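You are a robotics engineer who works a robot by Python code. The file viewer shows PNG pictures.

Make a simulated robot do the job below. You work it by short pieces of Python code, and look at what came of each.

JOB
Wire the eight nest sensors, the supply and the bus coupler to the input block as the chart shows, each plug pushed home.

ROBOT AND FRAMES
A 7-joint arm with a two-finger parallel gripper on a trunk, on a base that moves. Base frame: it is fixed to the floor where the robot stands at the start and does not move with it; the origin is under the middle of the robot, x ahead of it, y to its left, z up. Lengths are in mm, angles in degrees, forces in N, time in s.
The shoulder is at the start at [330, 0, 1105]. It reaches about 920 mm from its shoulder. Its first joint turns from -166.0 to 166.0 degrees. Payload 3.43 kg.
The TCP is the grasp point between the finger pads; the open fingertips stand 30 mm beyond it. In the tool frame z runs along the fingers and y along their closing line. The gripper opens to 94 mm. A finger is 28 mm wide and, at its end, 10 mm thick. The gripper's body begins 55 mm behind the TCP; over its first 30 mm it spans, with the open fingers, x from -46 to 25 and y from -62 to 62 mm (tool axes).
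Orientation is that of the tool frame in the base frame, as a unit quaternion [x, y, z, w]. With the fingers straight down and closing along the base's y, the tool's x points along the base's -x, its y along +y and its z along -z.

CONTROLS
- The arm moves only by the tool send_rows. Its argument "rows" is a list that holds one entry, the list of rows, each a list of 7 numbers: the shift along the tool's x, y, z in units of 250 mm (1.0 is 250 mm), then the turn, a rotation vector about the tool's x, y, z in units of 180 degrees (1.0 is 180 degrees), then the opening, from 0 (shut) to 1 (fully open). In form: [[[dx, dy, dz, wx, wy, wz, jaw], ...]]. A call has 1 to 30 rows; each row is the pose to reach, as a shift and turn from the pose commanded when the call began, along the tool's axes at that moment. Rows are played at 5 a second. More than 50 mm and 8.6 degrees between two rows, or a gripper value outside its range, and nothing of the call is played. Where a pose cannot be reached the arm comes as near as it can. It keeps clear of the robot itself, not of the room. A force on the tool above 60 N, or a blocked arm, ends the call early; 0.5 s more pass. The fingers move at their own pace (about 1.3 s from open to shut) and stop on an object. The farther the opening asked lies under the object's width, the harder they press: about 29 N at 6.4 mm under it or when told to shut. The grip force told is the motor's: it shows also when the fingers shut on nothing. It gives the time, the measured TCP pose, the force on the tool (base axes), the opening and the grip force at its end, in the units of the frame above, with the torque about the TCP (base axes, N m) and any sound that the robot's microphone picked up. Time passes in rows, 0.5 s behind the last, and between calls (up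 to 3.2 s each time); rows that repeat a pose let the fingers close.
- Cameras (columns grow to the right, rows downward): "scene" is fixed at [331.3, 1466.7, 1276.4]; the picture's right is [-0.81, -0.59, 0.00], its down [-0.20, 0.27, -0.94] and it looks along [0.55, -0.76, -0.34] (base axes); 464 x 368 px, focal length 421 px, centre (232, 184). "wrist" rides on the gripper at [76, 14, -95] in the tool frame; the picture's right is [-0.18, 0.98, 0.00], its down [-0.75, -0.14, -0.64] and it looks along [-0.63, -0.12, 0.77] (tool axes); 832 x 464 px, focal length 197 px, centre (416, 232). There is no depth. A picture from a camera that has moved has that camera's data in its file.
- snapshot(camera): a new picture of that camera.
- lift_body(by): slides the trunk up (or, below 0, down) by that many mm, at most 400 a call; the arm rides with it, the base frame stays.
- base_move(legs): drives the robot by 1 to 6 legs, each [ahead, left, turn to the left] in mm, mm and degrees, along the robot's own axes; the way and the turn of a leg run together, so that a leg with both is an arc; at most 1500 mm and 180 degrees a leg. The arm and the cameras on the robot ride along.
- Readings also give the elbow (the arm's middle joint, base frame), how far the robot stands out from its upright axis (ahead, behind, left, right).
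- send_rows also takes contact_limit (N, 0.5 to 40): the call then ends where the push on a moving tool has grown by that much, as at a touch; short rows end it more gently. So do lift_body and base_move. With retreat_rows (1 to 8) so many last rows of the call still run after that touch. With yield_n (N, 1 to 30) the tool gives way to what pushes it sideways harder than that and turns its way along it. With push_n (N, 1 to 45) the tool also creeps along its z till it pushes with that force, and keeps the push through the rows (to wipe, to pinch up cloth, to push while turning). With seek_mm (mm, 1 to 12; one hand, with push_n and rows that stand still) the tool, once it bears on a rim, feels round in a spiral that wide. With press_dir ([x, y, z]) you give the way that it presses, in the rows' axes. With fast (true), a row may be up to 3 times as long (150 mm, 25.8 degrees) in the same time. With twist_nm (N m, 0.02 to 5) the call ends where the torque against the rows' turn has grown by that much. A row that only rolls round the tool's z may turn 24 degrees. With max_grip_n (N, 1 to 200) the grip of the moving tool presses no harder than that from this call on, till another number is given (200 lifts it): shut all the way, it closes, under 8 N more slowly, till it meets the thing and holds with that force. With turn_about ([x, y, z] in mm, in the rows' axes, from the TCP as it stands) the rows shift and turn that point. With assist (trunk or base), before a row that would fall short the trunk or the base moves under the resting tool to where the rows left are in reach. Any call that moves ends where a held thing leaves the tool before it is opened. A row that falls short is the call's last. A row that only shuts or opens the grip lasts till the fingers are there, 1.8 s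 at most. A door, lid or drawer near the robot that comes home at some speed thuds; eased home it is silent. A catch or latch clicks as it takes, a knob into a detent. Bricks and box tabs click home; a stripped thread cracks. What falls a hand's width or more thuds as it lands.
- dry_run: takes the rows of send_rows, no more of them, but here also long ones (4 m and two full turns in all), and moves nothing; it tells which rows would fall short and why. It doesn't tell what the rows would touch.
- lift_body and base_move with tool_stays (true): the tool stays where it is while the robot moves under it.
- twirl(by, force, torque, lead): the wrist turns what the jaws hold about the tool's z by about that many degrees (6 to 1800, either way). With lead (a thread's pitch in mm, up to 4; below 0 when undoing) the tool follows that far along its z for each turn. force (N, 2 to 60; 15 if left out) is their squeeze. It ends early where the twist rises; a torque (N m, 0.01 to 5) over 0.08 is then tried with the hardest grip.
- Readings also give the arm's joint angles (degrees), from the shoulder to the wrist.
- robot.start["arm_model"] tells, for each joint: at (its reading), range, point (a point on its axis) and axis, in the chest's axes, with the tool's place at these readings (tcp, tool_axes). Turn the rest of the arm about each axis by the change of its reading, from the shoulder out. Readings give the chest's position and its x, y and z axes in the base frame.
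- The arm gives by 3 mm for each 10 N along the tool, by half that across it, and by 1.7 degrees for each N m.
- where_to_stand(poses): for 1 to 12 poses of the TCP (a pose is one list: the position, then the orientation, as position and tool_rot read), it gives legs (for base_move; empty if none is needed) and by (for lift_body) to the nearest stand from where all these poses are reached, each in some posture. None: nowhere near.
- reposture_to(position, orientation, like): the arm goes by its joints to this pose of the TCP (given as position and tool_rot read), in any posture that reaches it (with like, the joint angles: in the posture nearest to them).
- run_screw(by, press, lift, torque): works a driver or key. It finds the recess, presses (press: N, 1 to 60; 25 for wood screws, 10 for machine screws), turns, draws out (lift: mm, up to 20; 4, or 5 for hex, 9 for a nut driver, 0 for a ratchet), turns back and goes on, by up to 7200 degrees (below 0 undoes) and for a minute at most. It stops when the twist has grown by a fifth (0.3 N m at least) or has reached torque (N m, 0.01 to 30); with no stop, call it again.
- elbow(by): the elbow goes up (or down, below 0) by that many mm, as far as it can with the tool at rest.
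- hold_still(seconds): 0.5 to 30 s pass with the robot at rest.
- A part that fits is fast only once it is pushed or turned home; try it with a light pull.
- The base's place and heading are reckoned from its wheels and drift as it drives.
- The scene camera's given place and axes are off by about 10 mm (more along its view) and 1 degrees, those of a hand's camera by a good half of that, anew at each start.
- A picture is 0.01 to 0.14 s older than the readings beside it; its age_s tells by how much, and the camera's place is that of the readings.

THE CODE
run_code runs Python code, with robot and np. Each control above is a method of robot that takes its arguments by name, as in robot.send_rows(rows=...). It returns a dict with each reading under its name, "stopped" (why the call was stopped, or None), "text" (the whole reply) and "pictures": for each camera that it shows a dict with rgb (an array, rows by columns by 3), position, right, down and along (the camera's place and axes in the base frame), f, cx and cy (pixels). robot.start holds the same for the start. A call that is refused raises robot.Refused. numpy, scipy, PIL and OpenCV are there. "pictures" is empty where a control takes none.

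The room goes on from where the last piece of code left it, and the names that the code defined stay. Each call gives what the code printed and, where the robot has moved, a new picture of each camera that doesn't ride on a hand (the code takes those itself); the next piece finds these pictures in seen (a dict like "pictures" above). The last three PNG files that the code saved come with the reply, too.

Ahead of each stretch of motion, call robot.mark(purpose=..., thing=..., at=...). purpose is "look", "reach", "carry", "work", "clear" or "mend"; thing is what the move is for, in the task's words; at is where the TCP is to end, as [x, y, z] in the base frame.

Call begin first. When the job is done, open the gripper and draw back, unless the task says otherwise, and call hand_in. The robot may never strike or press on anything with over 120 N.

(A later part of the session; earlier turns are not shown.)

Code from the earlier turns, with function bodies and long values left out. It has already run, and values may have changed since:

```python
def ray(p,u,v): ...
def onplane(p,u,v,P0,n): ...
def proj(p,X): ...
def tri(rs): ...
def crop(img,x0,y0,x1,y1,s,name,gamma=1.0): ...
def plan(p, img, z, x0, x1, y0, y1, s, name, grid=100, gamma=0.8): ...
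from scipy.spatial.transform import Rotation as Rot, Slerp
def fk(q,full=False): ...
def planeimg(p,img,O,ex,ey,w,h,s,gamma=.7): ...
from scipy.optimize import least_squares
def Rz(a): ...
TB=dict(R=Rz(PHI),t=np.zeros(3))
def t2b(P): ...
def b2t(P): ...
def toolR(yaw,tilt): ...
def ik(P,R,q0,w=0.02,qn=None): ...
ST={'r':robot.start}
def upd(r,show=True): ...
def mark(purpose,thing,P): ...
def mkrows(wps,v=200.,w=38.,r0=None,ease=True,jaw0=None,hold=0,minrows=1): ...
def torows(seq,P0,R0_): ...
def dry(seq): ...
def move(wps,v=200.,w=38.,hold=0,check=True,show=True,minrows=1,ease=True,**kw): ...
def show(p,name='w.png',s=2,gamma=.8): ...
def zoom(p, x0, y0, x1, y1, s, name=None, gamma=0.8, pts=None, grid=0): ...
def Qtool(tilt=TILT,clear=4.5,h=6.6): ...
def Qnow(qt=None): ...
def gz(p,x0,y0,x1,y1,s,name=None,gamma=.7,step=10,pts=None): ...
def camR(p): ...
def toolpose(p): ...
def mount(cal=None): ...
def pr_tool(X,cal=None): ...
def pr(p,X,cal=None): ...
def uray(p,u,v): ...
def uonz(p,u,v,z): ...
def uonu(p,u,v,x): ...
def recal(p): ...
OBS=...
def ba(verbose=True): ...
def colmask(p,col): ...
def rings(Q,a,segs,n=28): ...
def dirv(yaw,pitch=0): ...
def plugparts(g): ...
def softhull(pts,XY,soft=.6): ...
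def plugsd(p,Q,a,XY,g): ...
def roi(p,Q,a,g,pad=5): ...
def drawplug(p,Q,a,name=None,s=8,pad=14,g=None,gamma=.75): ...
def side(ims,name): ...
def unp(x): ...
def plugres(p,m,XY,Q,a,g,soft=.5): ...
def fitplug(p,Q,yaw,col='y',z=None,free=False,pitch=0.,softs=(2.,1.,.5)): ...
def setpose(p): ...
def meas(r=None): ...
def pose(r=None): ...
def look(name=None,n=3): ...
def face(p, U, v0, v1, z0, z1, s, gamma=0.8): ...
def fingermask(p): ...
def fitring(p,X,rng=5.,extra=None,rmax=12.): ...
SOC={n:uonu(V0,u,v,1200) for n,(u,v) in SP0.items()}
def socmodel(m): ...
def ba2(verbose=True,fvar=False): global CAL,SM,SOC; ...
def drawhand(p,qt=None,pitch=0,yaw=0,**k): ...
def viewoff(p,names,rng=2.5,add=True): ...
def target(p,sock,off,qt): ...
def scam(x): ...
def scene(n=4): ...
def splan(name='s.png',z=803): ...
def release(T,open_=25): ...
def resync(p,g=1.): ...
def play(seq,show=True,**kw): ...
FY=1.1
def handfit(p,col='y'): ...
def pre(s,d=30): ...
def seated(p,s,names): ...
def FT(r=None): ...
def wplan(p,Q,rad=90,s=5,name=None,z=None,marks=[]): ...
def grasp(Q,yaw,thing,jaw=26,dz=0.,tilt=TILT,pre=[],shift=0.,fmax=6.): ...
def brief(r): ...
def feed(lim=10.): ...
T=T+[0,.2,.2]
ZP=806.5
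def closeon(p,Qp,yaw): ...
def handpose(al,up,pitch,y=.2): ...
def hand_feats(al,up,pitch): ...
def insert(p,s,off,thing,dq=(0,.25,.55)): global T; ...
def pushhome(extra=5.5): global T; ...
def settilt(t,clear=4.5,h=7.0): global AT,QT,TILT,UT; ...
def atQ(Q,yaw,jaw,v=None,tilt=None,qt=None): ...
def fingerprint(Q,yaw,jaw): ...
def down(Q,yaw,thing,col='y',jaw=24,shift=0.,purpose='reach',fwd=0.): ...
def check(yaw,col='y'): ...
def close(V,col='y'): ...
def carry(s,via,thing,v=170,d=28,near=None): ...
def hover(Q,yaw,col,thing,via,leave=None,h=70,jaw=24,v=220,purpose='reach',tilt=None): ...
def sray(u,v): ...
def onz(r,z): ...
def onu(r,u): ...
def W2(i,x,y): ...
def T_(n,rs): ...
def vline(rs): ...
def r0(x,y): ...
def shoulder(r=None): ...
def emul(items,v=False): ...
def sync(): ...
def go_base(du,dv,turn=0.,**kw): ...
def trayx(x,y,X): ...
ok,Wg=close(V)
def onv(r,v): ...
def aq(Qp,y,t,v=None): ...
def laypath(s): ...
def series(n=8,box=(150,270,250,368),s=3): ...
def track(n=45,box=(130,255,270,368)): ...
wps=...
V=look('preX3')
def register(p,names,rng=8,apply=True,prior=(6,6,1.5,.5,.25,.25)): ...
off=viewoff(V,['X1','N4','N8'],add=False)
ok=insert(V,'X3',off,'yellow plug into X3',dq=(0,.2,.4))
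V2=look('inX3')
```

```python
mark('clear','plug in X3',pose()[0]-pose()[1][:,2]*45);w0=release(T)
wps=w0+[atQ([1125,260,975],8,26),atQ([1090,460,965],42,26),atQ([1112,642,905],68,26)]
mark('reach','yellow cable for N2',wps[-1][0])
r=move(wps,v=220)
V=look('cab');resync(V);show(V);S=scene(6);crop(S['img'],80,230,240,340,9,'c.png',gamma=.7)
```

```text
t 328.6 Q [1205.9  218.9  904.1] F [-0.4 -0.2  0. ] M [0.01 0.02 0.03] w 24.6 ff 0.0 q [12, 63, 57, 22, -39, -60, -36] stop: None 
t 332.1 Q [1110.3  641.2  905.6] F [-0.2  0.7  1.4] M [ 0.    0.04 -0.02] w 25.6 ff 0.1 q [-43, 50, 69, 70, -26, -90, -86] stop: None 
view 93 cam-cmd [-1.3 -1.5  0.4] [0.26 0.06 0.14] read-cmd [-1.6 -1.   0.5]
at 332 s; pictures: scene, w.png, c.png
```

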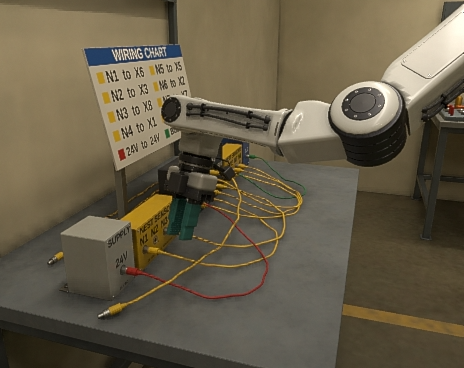

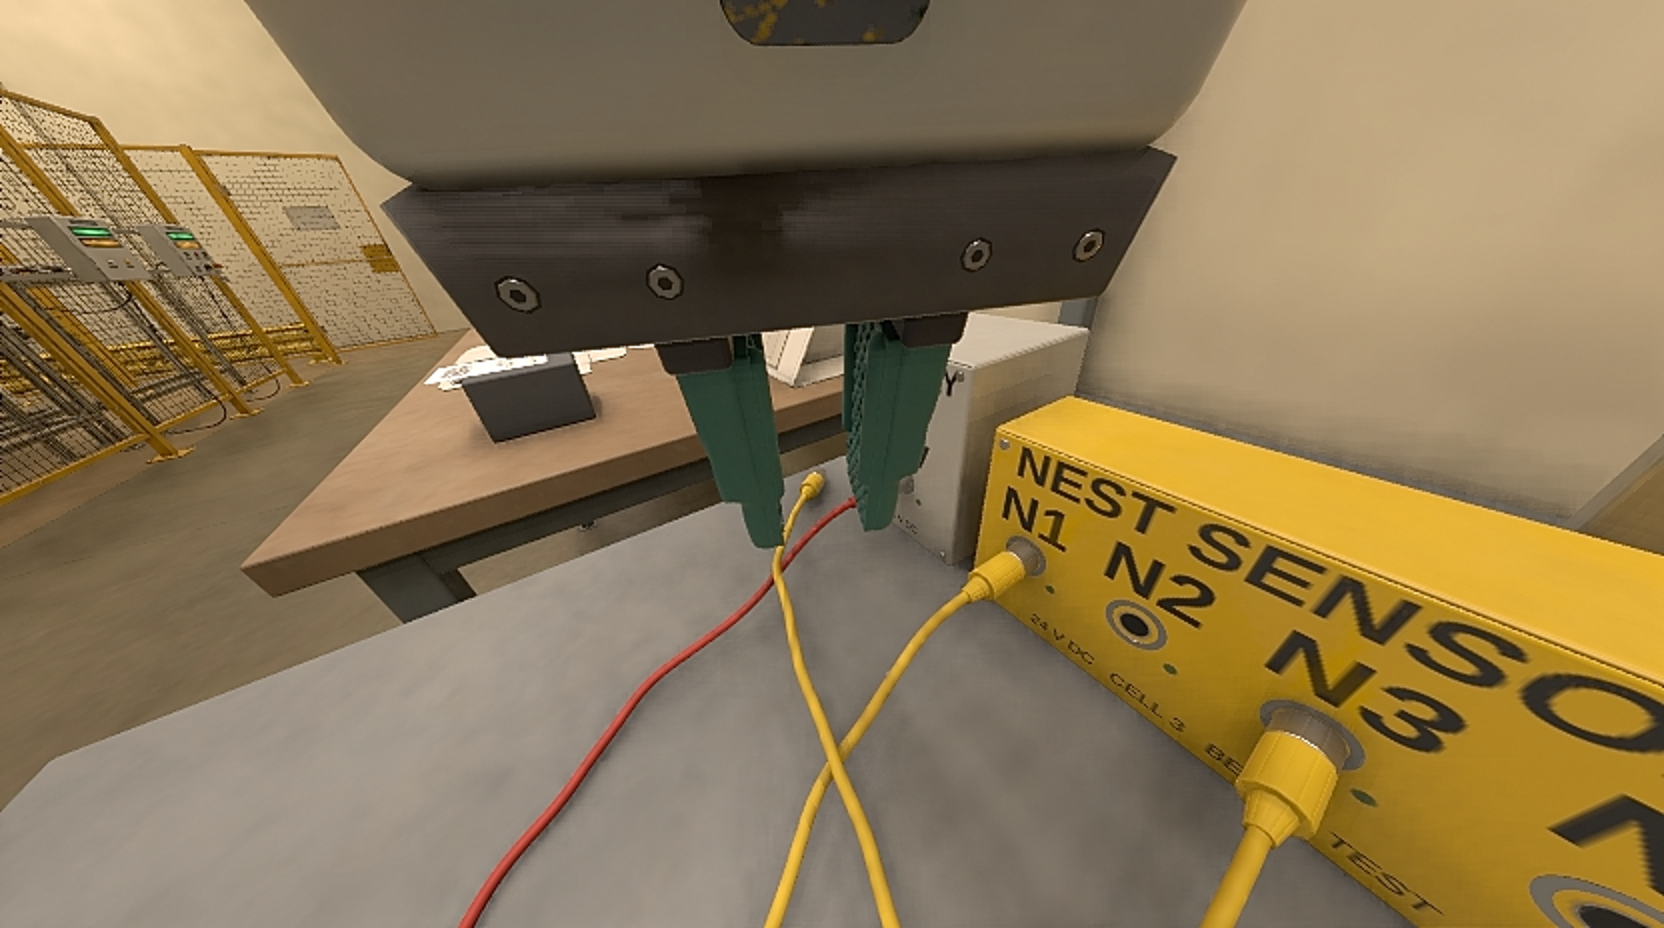

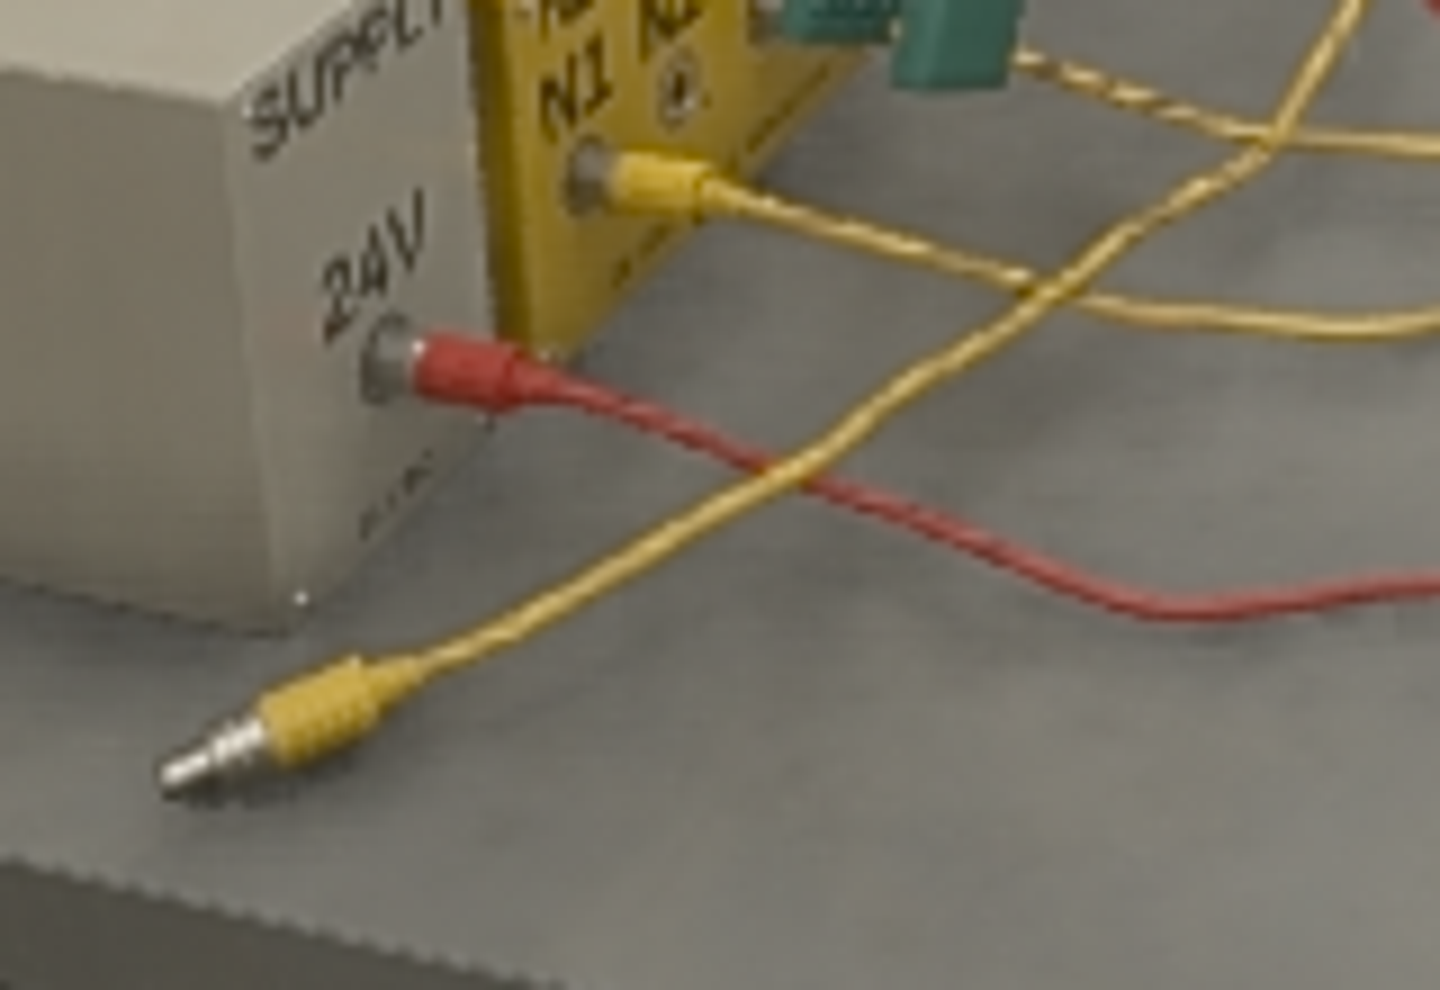

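```python
i=V['id'];sc=lambda x,y:sray(80+x/9,230+y/9)
Xr=T_('cross red',[W2(i,777,572),sc(790,475)]);Xn=T_('cross N1',[W2(i,835,760),sc(1050,295)])
Xb=T_('boot',[W2(i,806,498),sc(425,668)]);print('tip',onz(sc(170,778),804).round(),'nutfront',onz(sc(215,757),807).round())
gz(V,375,225,435,300,12,'a.png',step=5)
# curve-to-curve triangulation of the stretch between the crossings
Ws=[(777,572),(780,590),(788,625),(797,660),(813,700),(835,760)];Ss=np.array([(700,515),(790,475),(850,430),(910,380),(990,335),(1050,295),(1120,240)],float)
tt=np.linspace(0,len(Ss)-1,200);Sd=np.c_[np.interp(tt,range(len(Ss)),Ss[:,0]),np.interp(tt,range(len(Ss)),Ss[:,1])]
for w_ in Ws:
    c=[tri([W2(i,*w_),sc(*s_)]) for s_ in Sd];k=int(np.argmin([e[1][0] for e in c]));print(w_,c[k][0].round(1),Sd[k].round(),round(c[k][1][0],2))
```

```text
cross red [1102.  677.  828.] [1.4 1.4]
cross N1 [1081.  584.  825.] [1.6 1.6]
boot [1153.  744.  815.] [1.3 1.3]
tip [1190.  779.  804.] nutfront [1182.  774.  807.]
(777, 572) [1099.3  673.3  831. ] [813. 458.] 0.02
(780, 590) [1094.8  659.5  832.6] [860. 421.] 0.02
(788, 625) [1088.5  637.2  834.3] [931. 368.] 0.1
(797, 660) [1084.3  620.7  832.6] [979. 341.] 0.08
(813, 700) [1082.5  604.   829.8] [1016.  318.] 0.07
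(835, 760) [1079.   582.5  828.3] [1067.  281.] 0.01
at 332 s; pictures: a.png
```

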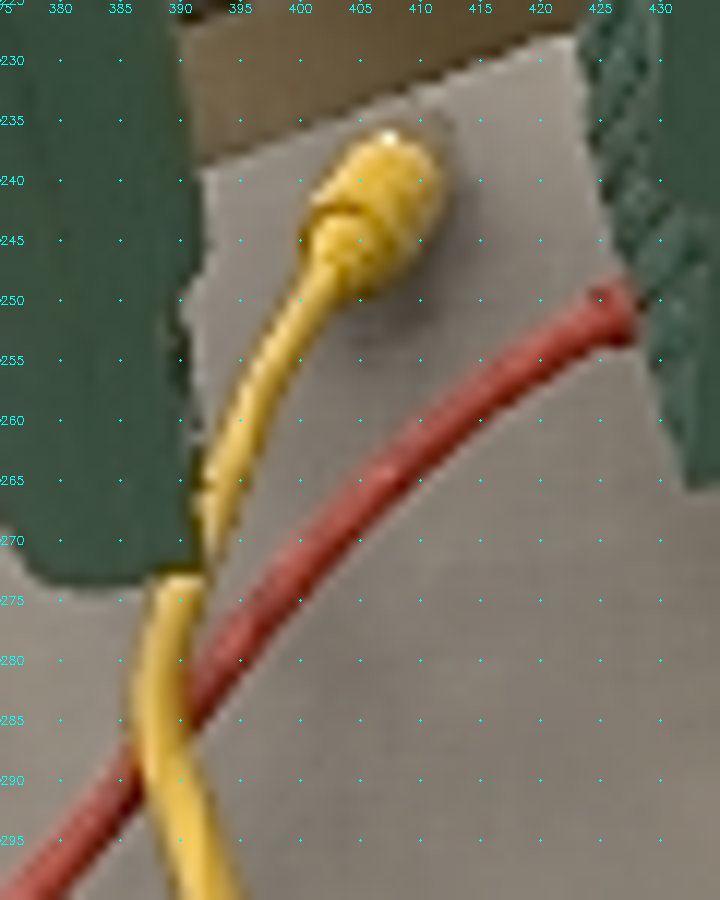

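```python
G=np.array([1088.5,637,834.]);a=dirv(75);Qg=G+a*20+[0,0,-5]
mark('mend','yellow cable for N2',atQ(Qg,75,22)[0])
r=move([atQ(Qg+[0,0,28]-a*3,75,22,130),atQ(Qg,75,22,60)])
Vl=look('cablow')
P,R,_=atQ(Qg,75,0);r=play([(P,R,1.5)]*4)
V=look('cabgrip');side([zoom(Vl,340,190,490,330,5),zoom(V,340,190,490,330,5)],'a.png')
```

```text
t 333.6 Q [1093.4  657.5  827.4] F [0.5 0.3 0.6] M [ 0.03  0.   -0.03] w 21.7 ff 0.1 q [-41, 46, 68, 58, -23, -82, -89] stop: None 
view 94 cam-cmd [-0.6 -0.5 -1.4] [-0.13  0.1  -0.33] read-cmd [-0.4  1.3 -1.6]
t 335.2 Q [1093.6  657.3  829.2] F [0.9 0.2 0. ] M [-0.03  0.02 -0.03] w 3.5 ff 29.4 q [-41, 46, 68, 58, -23, -82, -89] stop: None {'mean force': [0.24, -0.08, 0.04]}
view 95 cam-cmd [ 0.4  0.7 -0.1] [-0.19  0.01 -0.  ] read-cmd [0.  1.  0.3]
at 335 s; pictures: scene, a.png
```

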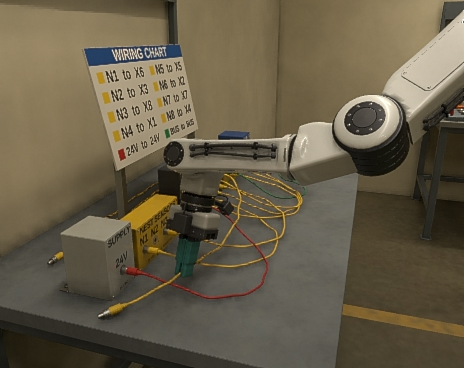

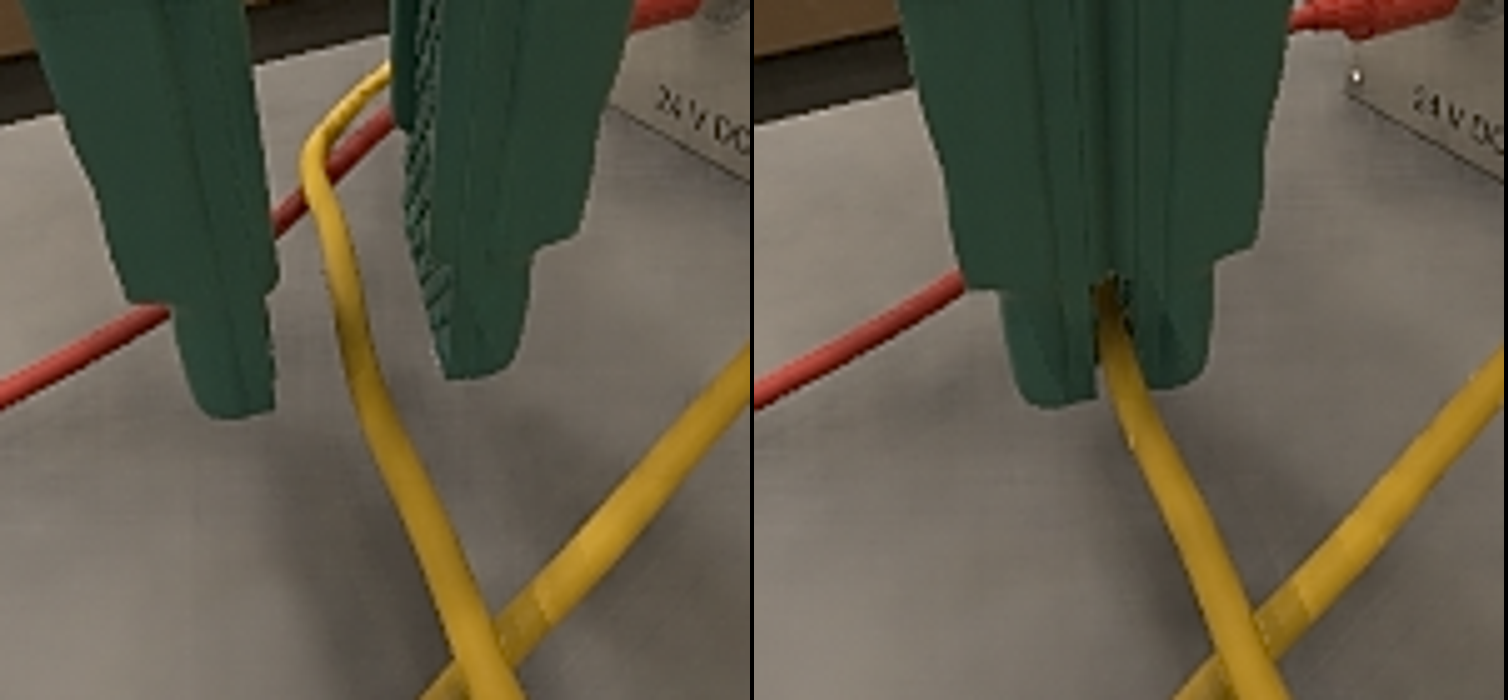

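```python
wps=[atQ([1088,662,880],80,1.5,130),atQ([1010,652,902],92,1.5),atQ([928,620,875],99,1.5),atQ([903,588,809],96,1.5,100)]
mark('mend','yellow cable for N2',wps[-1][0])
r=move(wps,v=160)
V=look('cabset');show(V);splan()
```

```text
t 338.3 Q [903.4 588.3 808. ] F [-0.4  0.9 -0.6] M [ 0.01 -0.01  0.03] w 3.5 ff 28.6 q [-70, 29, 92, 94, -12, -102, -117] stop: None 
view 96 cam-cmd [ 0.1 -0.  -0.1] [-0.31  0.07  0.04] read-cmd [ 0.5  0.4 -0.9]
at 338 s; pictures: scene, w.png, s.png
```

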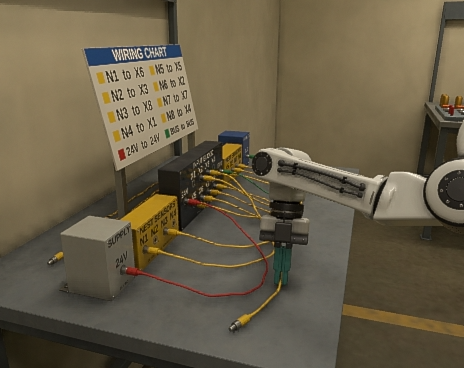

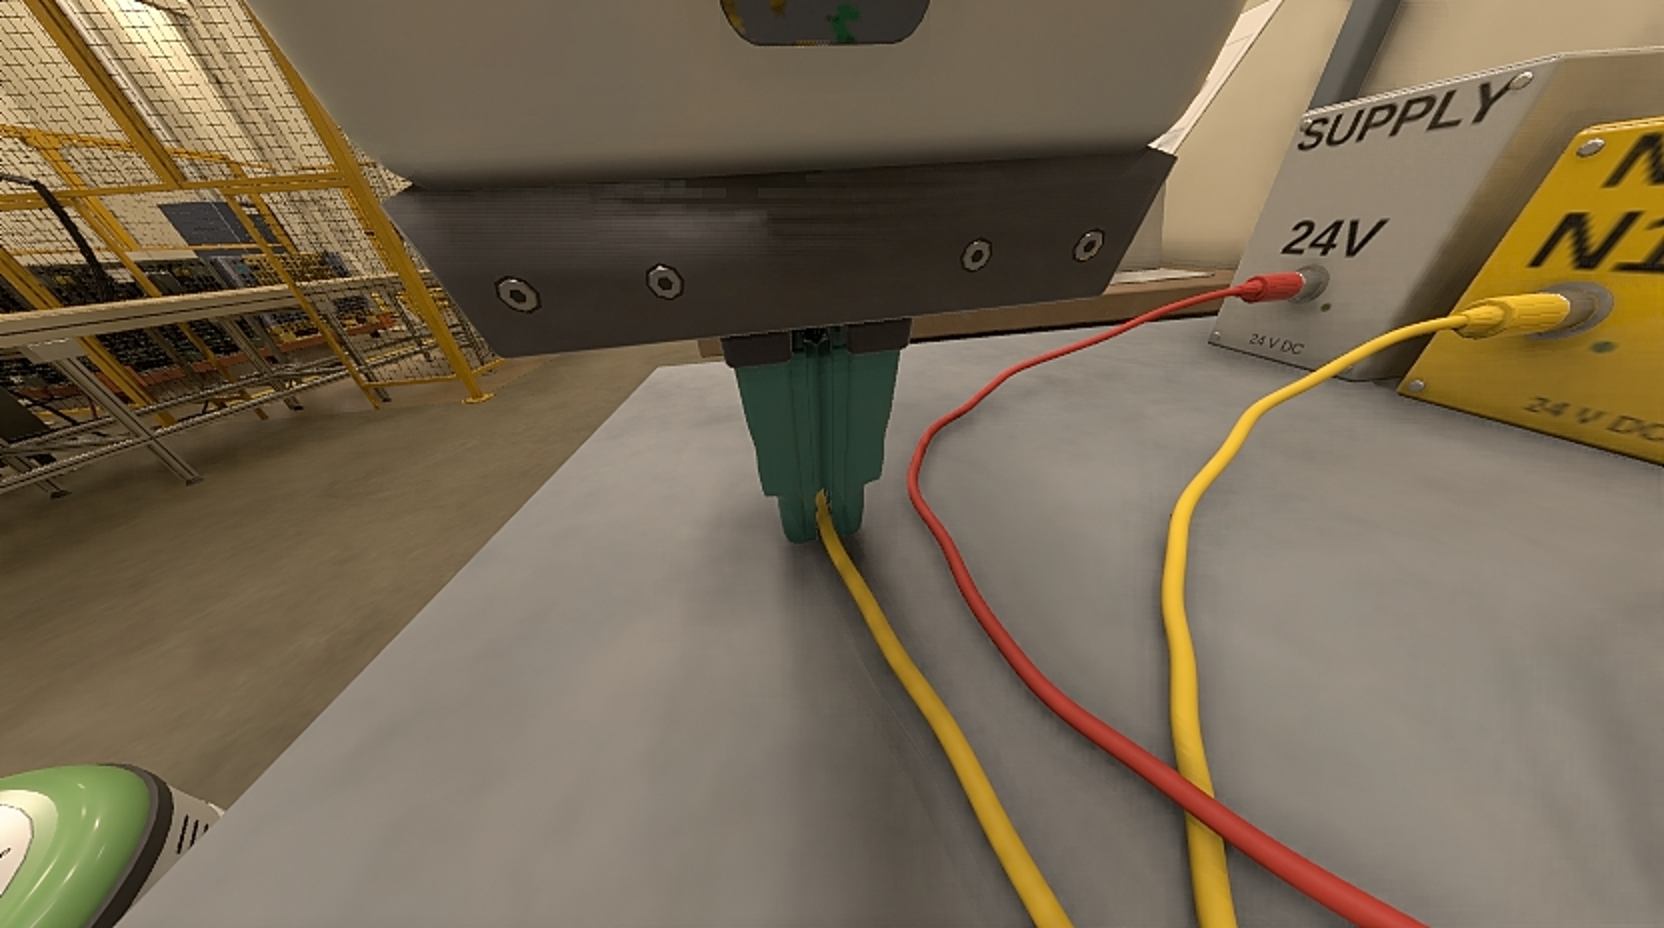

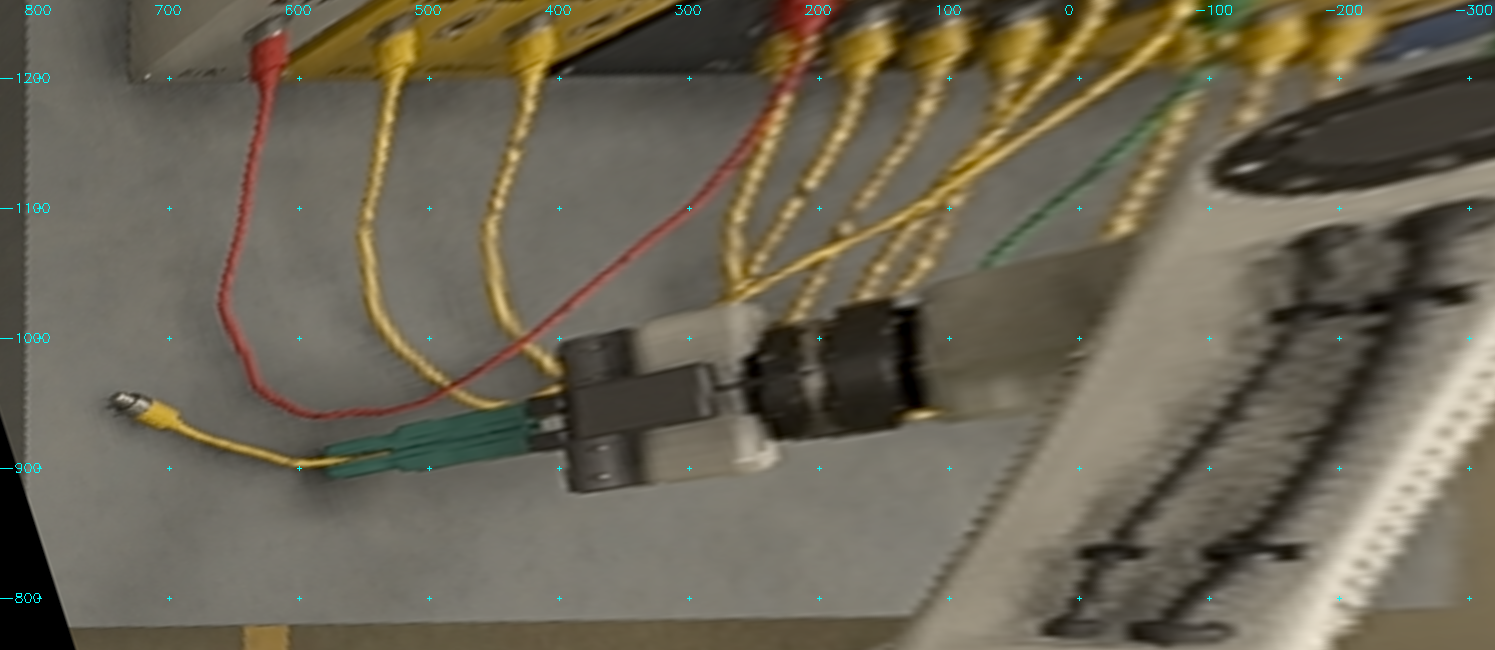

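```python
P,R=pose();mark('mend','yellow cable for N2',P+[0,0,40])
r=play([(P,R,20)]*2)
S=scene(3);plan(S,S['img'],806,800,1100,500,830,3,'s.png')
```

```text
t 339.4 Q [902.2 589.1 809.4] F [ 0.5 -0.8  0. ] M [ 0.04 -0.01  0.03] w 19.3 ff 0.0 q [-70, 29, 92, 94, -12, -103, -117] stop: None {'mean force': [0.16, 0.09, 0.0]}
at 339 s; pictures: scene, s.png
```

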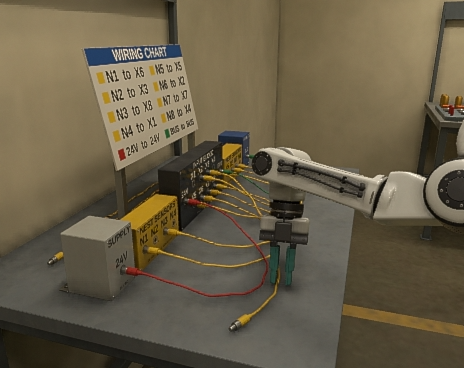

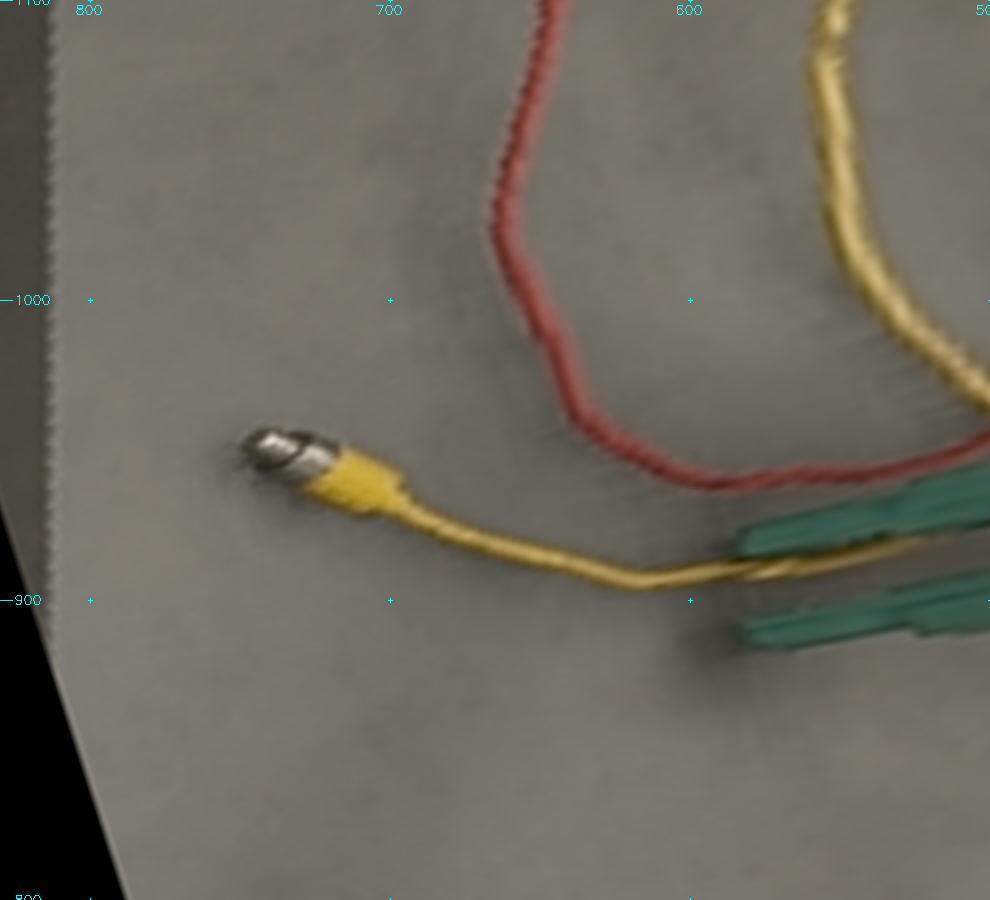

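```python
V,Q,yaw=hover(np.array([949,733,ZP]),68,'y','yellow plug for N2',via=[([905,596,850],94)],jaw=24,v=170)
```

```text
t 341.3 Q [945.7 724.9 876.2] F [ 0.1 -1.3  0. ] M [ 0.02 -0.02  0.04] w 25.4 ff 0.1 q [-82, 47, 95, 98, -27, -91, -85] stop: None 
view 97 cam-cmd [-0.4  0.8  0.6] [-0.21  0.29  0.2 ] read-cmd [ 0.5  1.3 -0.2]
plug [949.3 732.5 806.5] yaw 65.8 pitch 0.0 rms 0.087
at 341 s; pictures: scene, w.png, s.png, a.png
```

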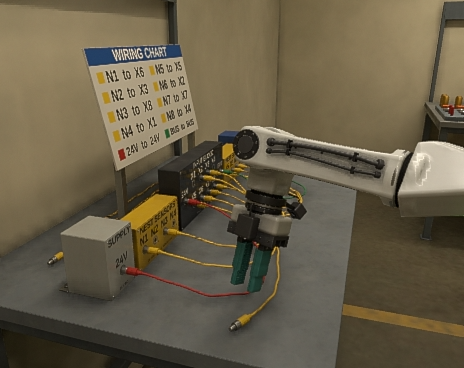

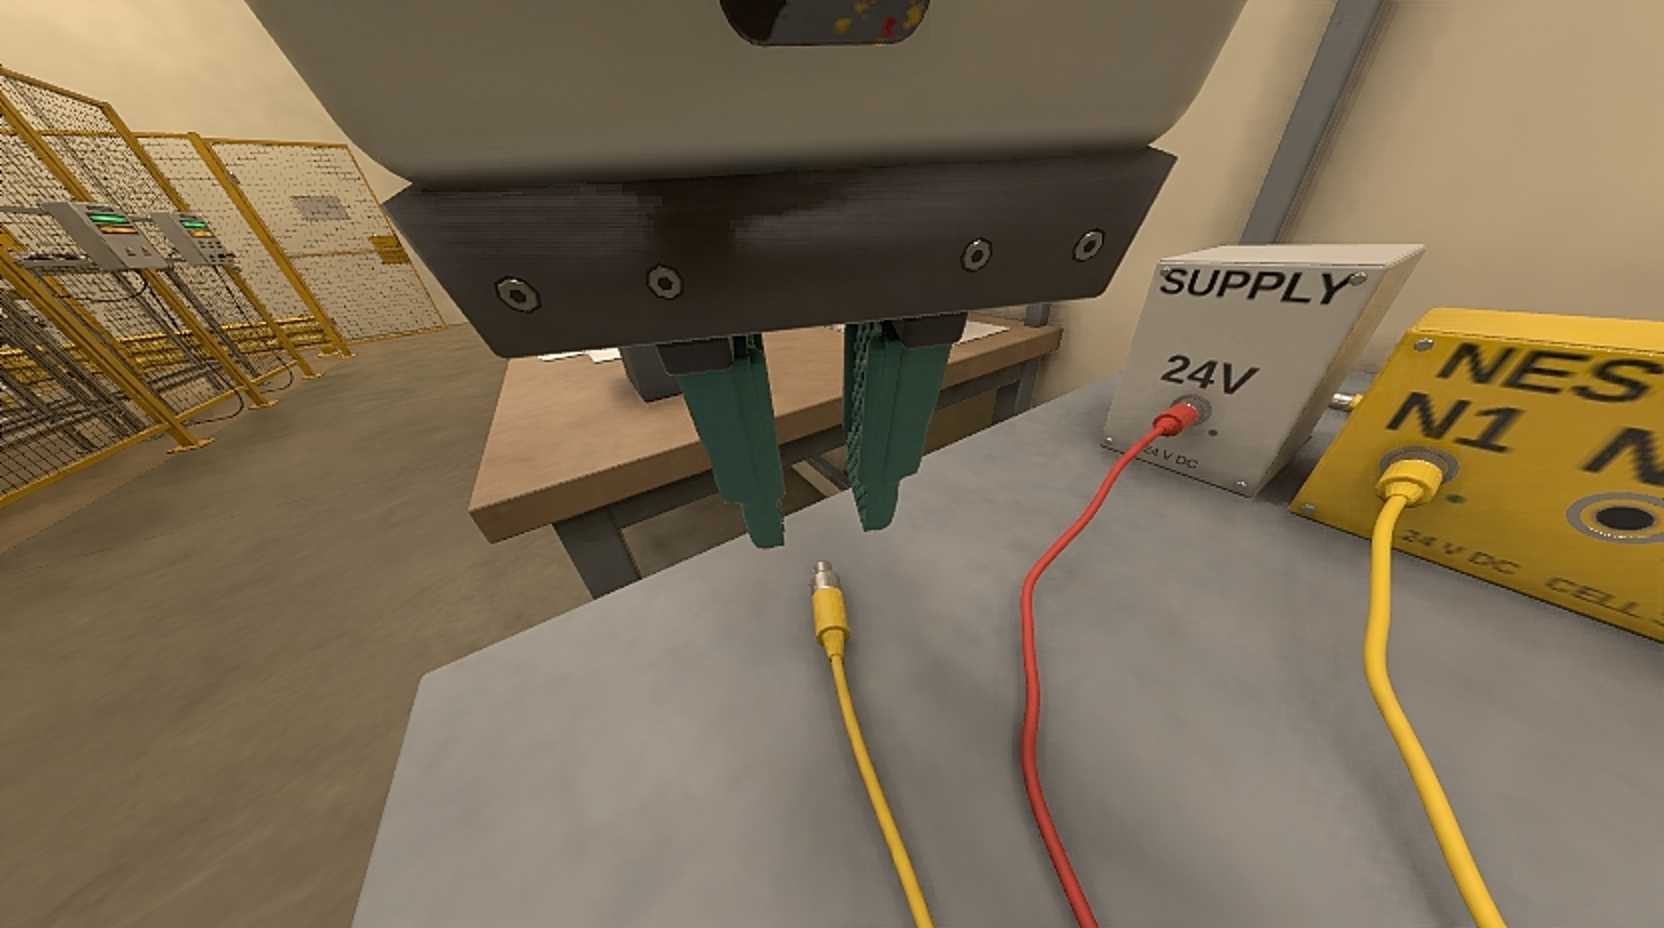

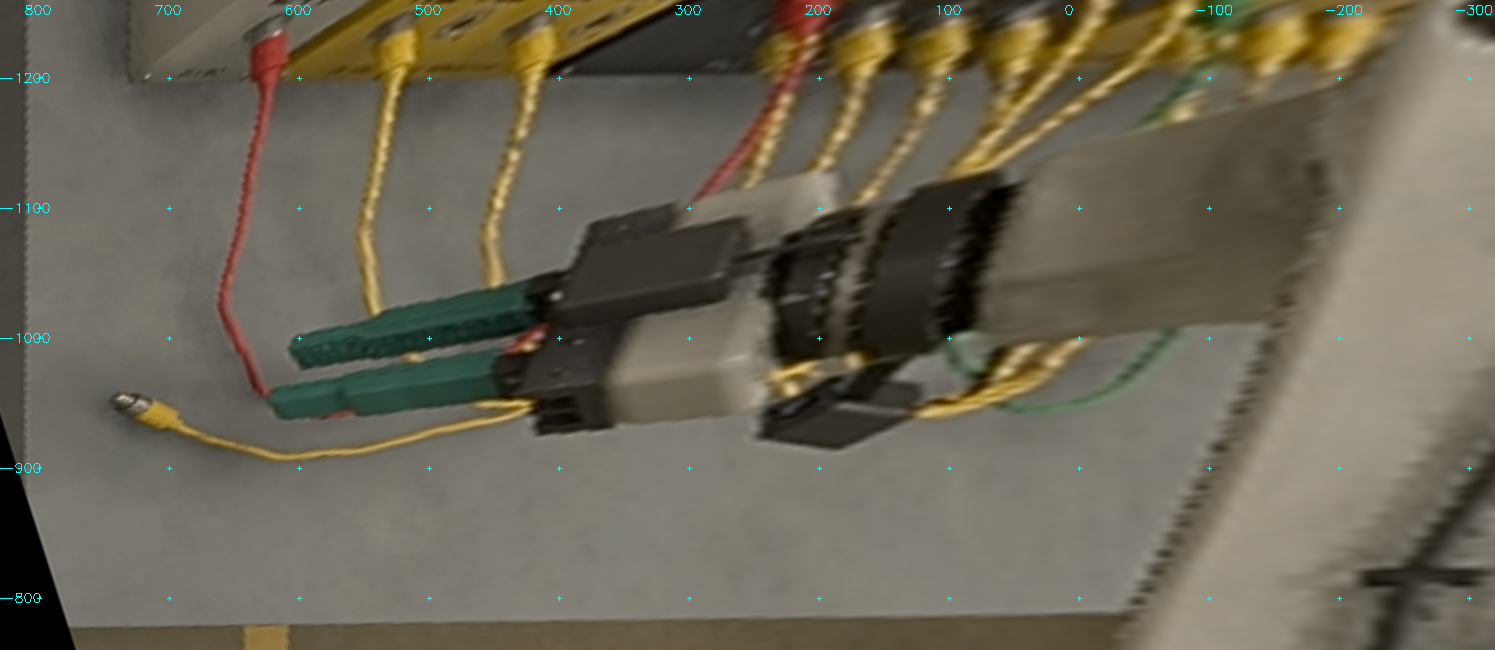

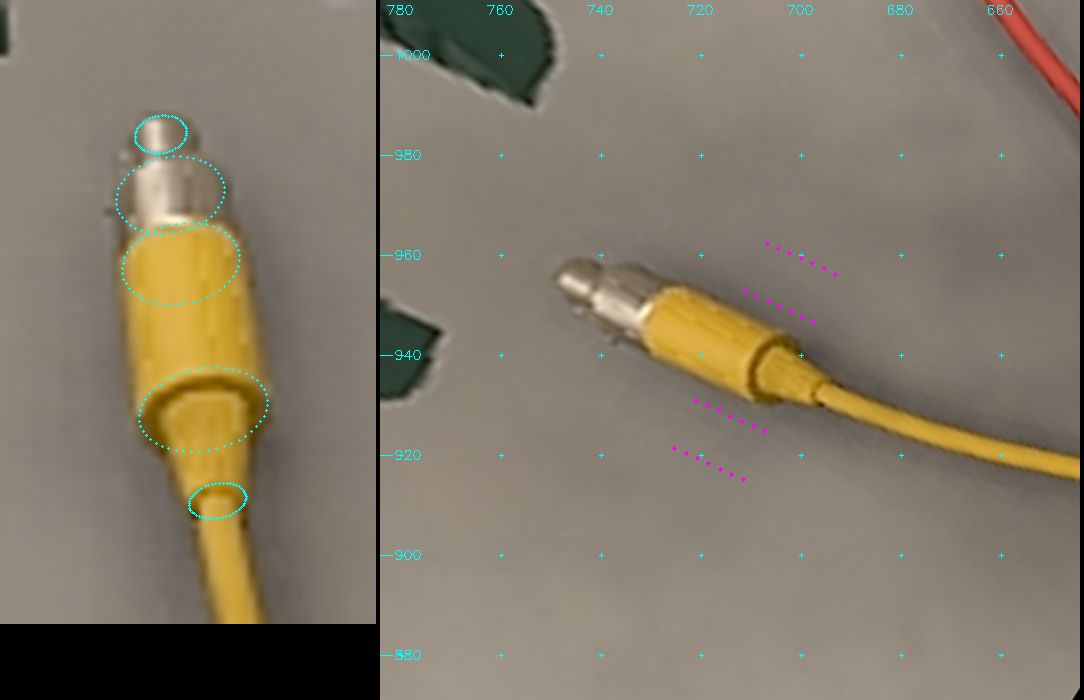

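```python
V=down(Q,yaw,'yellow plug for N2','y',jaw=24)
ok=False
if V['fit'][2]<8: ok,Wg=close(V);print(ok)
```

```text
t 343.5 Q [948.2 734.3 806.4] F [-5.1 -0.   7.2] M [0.04 0.29 0.02] w 24.9 ff 2.6 q [-82, 44, 98, 88, -24, -80, -81] stop: None {'mean force': [1.31, -0.95, 6.88]}
view 98 cam-cmd [-1.9 -0.1  1.7] [-0.18  0.1  -0.11] read-cmd [-1.1  1.9  1. ]
plug [948.9 731.6 807.1] yaw 65.5 pitch 0.0 rms 0.062
Fz 6.9  plug along -0.0 left -1.7 dyaw -0.3
t 344.5 Q [951.1 732.8 807.4] F [-2.7  1.4  5. ] M [ 0.05  0.15 -0.01] w 13.8 ff 28.7 q [-81, 44, 98, 88, -24, -80, -82] stop: None {'mean force': [-2.79, 0.44, 4.26]}
view 99 cam-cmd [-0.8 -1.   2. ] [ 0.18 -0.09  0.01] read-cmd [0.2 0.9 1.3]
True
at 345 s; pictures: scene, g.png
```

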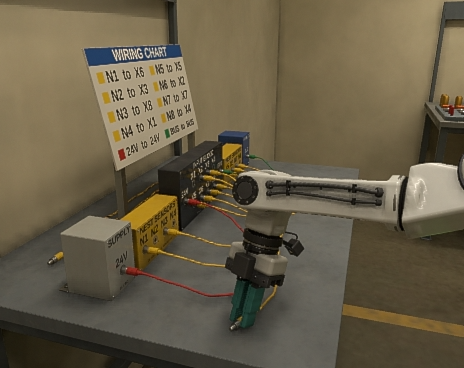

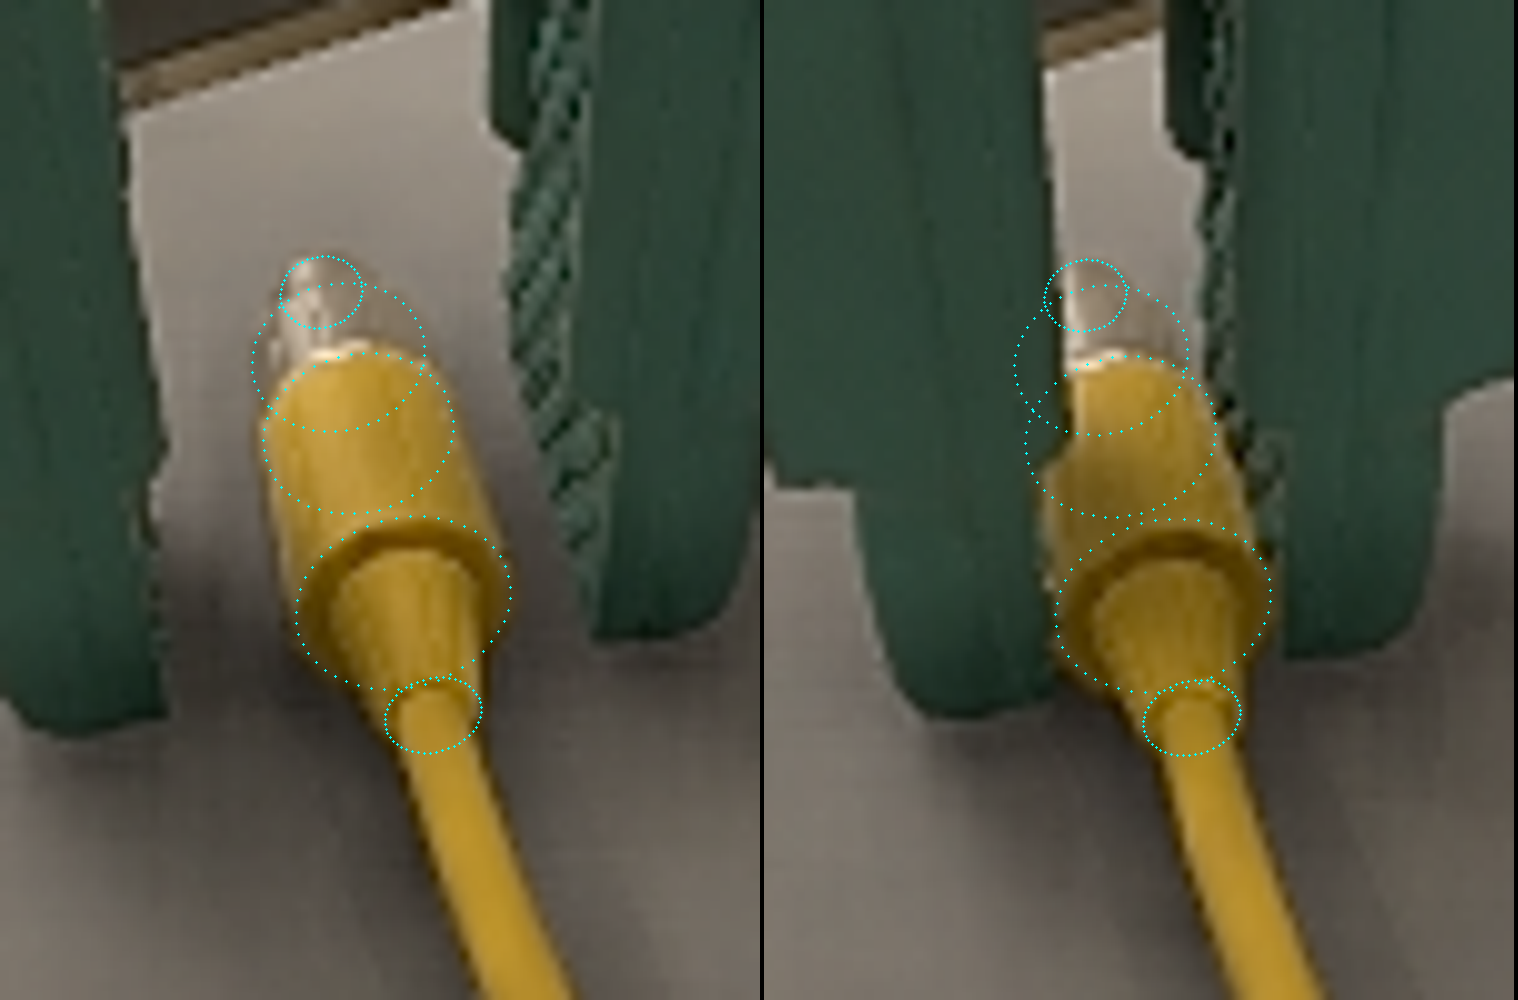

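```python
V,off=carry('N2',[([955,728,850],64),([1010,650,890],38),([1090,565,880],10)],'yellow plug for N2',near=['N2','N4'])
print(off)
```

```text
t 347.6 Q [1171.4  548.7  843.9] F [ 0.1  0.2 -0.3] M [-0.02 -0.02  0.04] w 13.8 ff 28.9 q [-40, 55, 85, 56, -49, -56, -22] stop: None 
view 100 cam-cmd [-1.1 -0.8  0.5] [ 0.17 -0.35 -0.22] read-cmd [-0.3  0.7 -0.5]
   N2 [0.  1.4 1. ] 0.18;   N4 [0.  1.8 1.1] 0.06;
[0.         1.62630519 1.03844494]
at 348 s; pictures: scene, w.png, s.png, a.png
```

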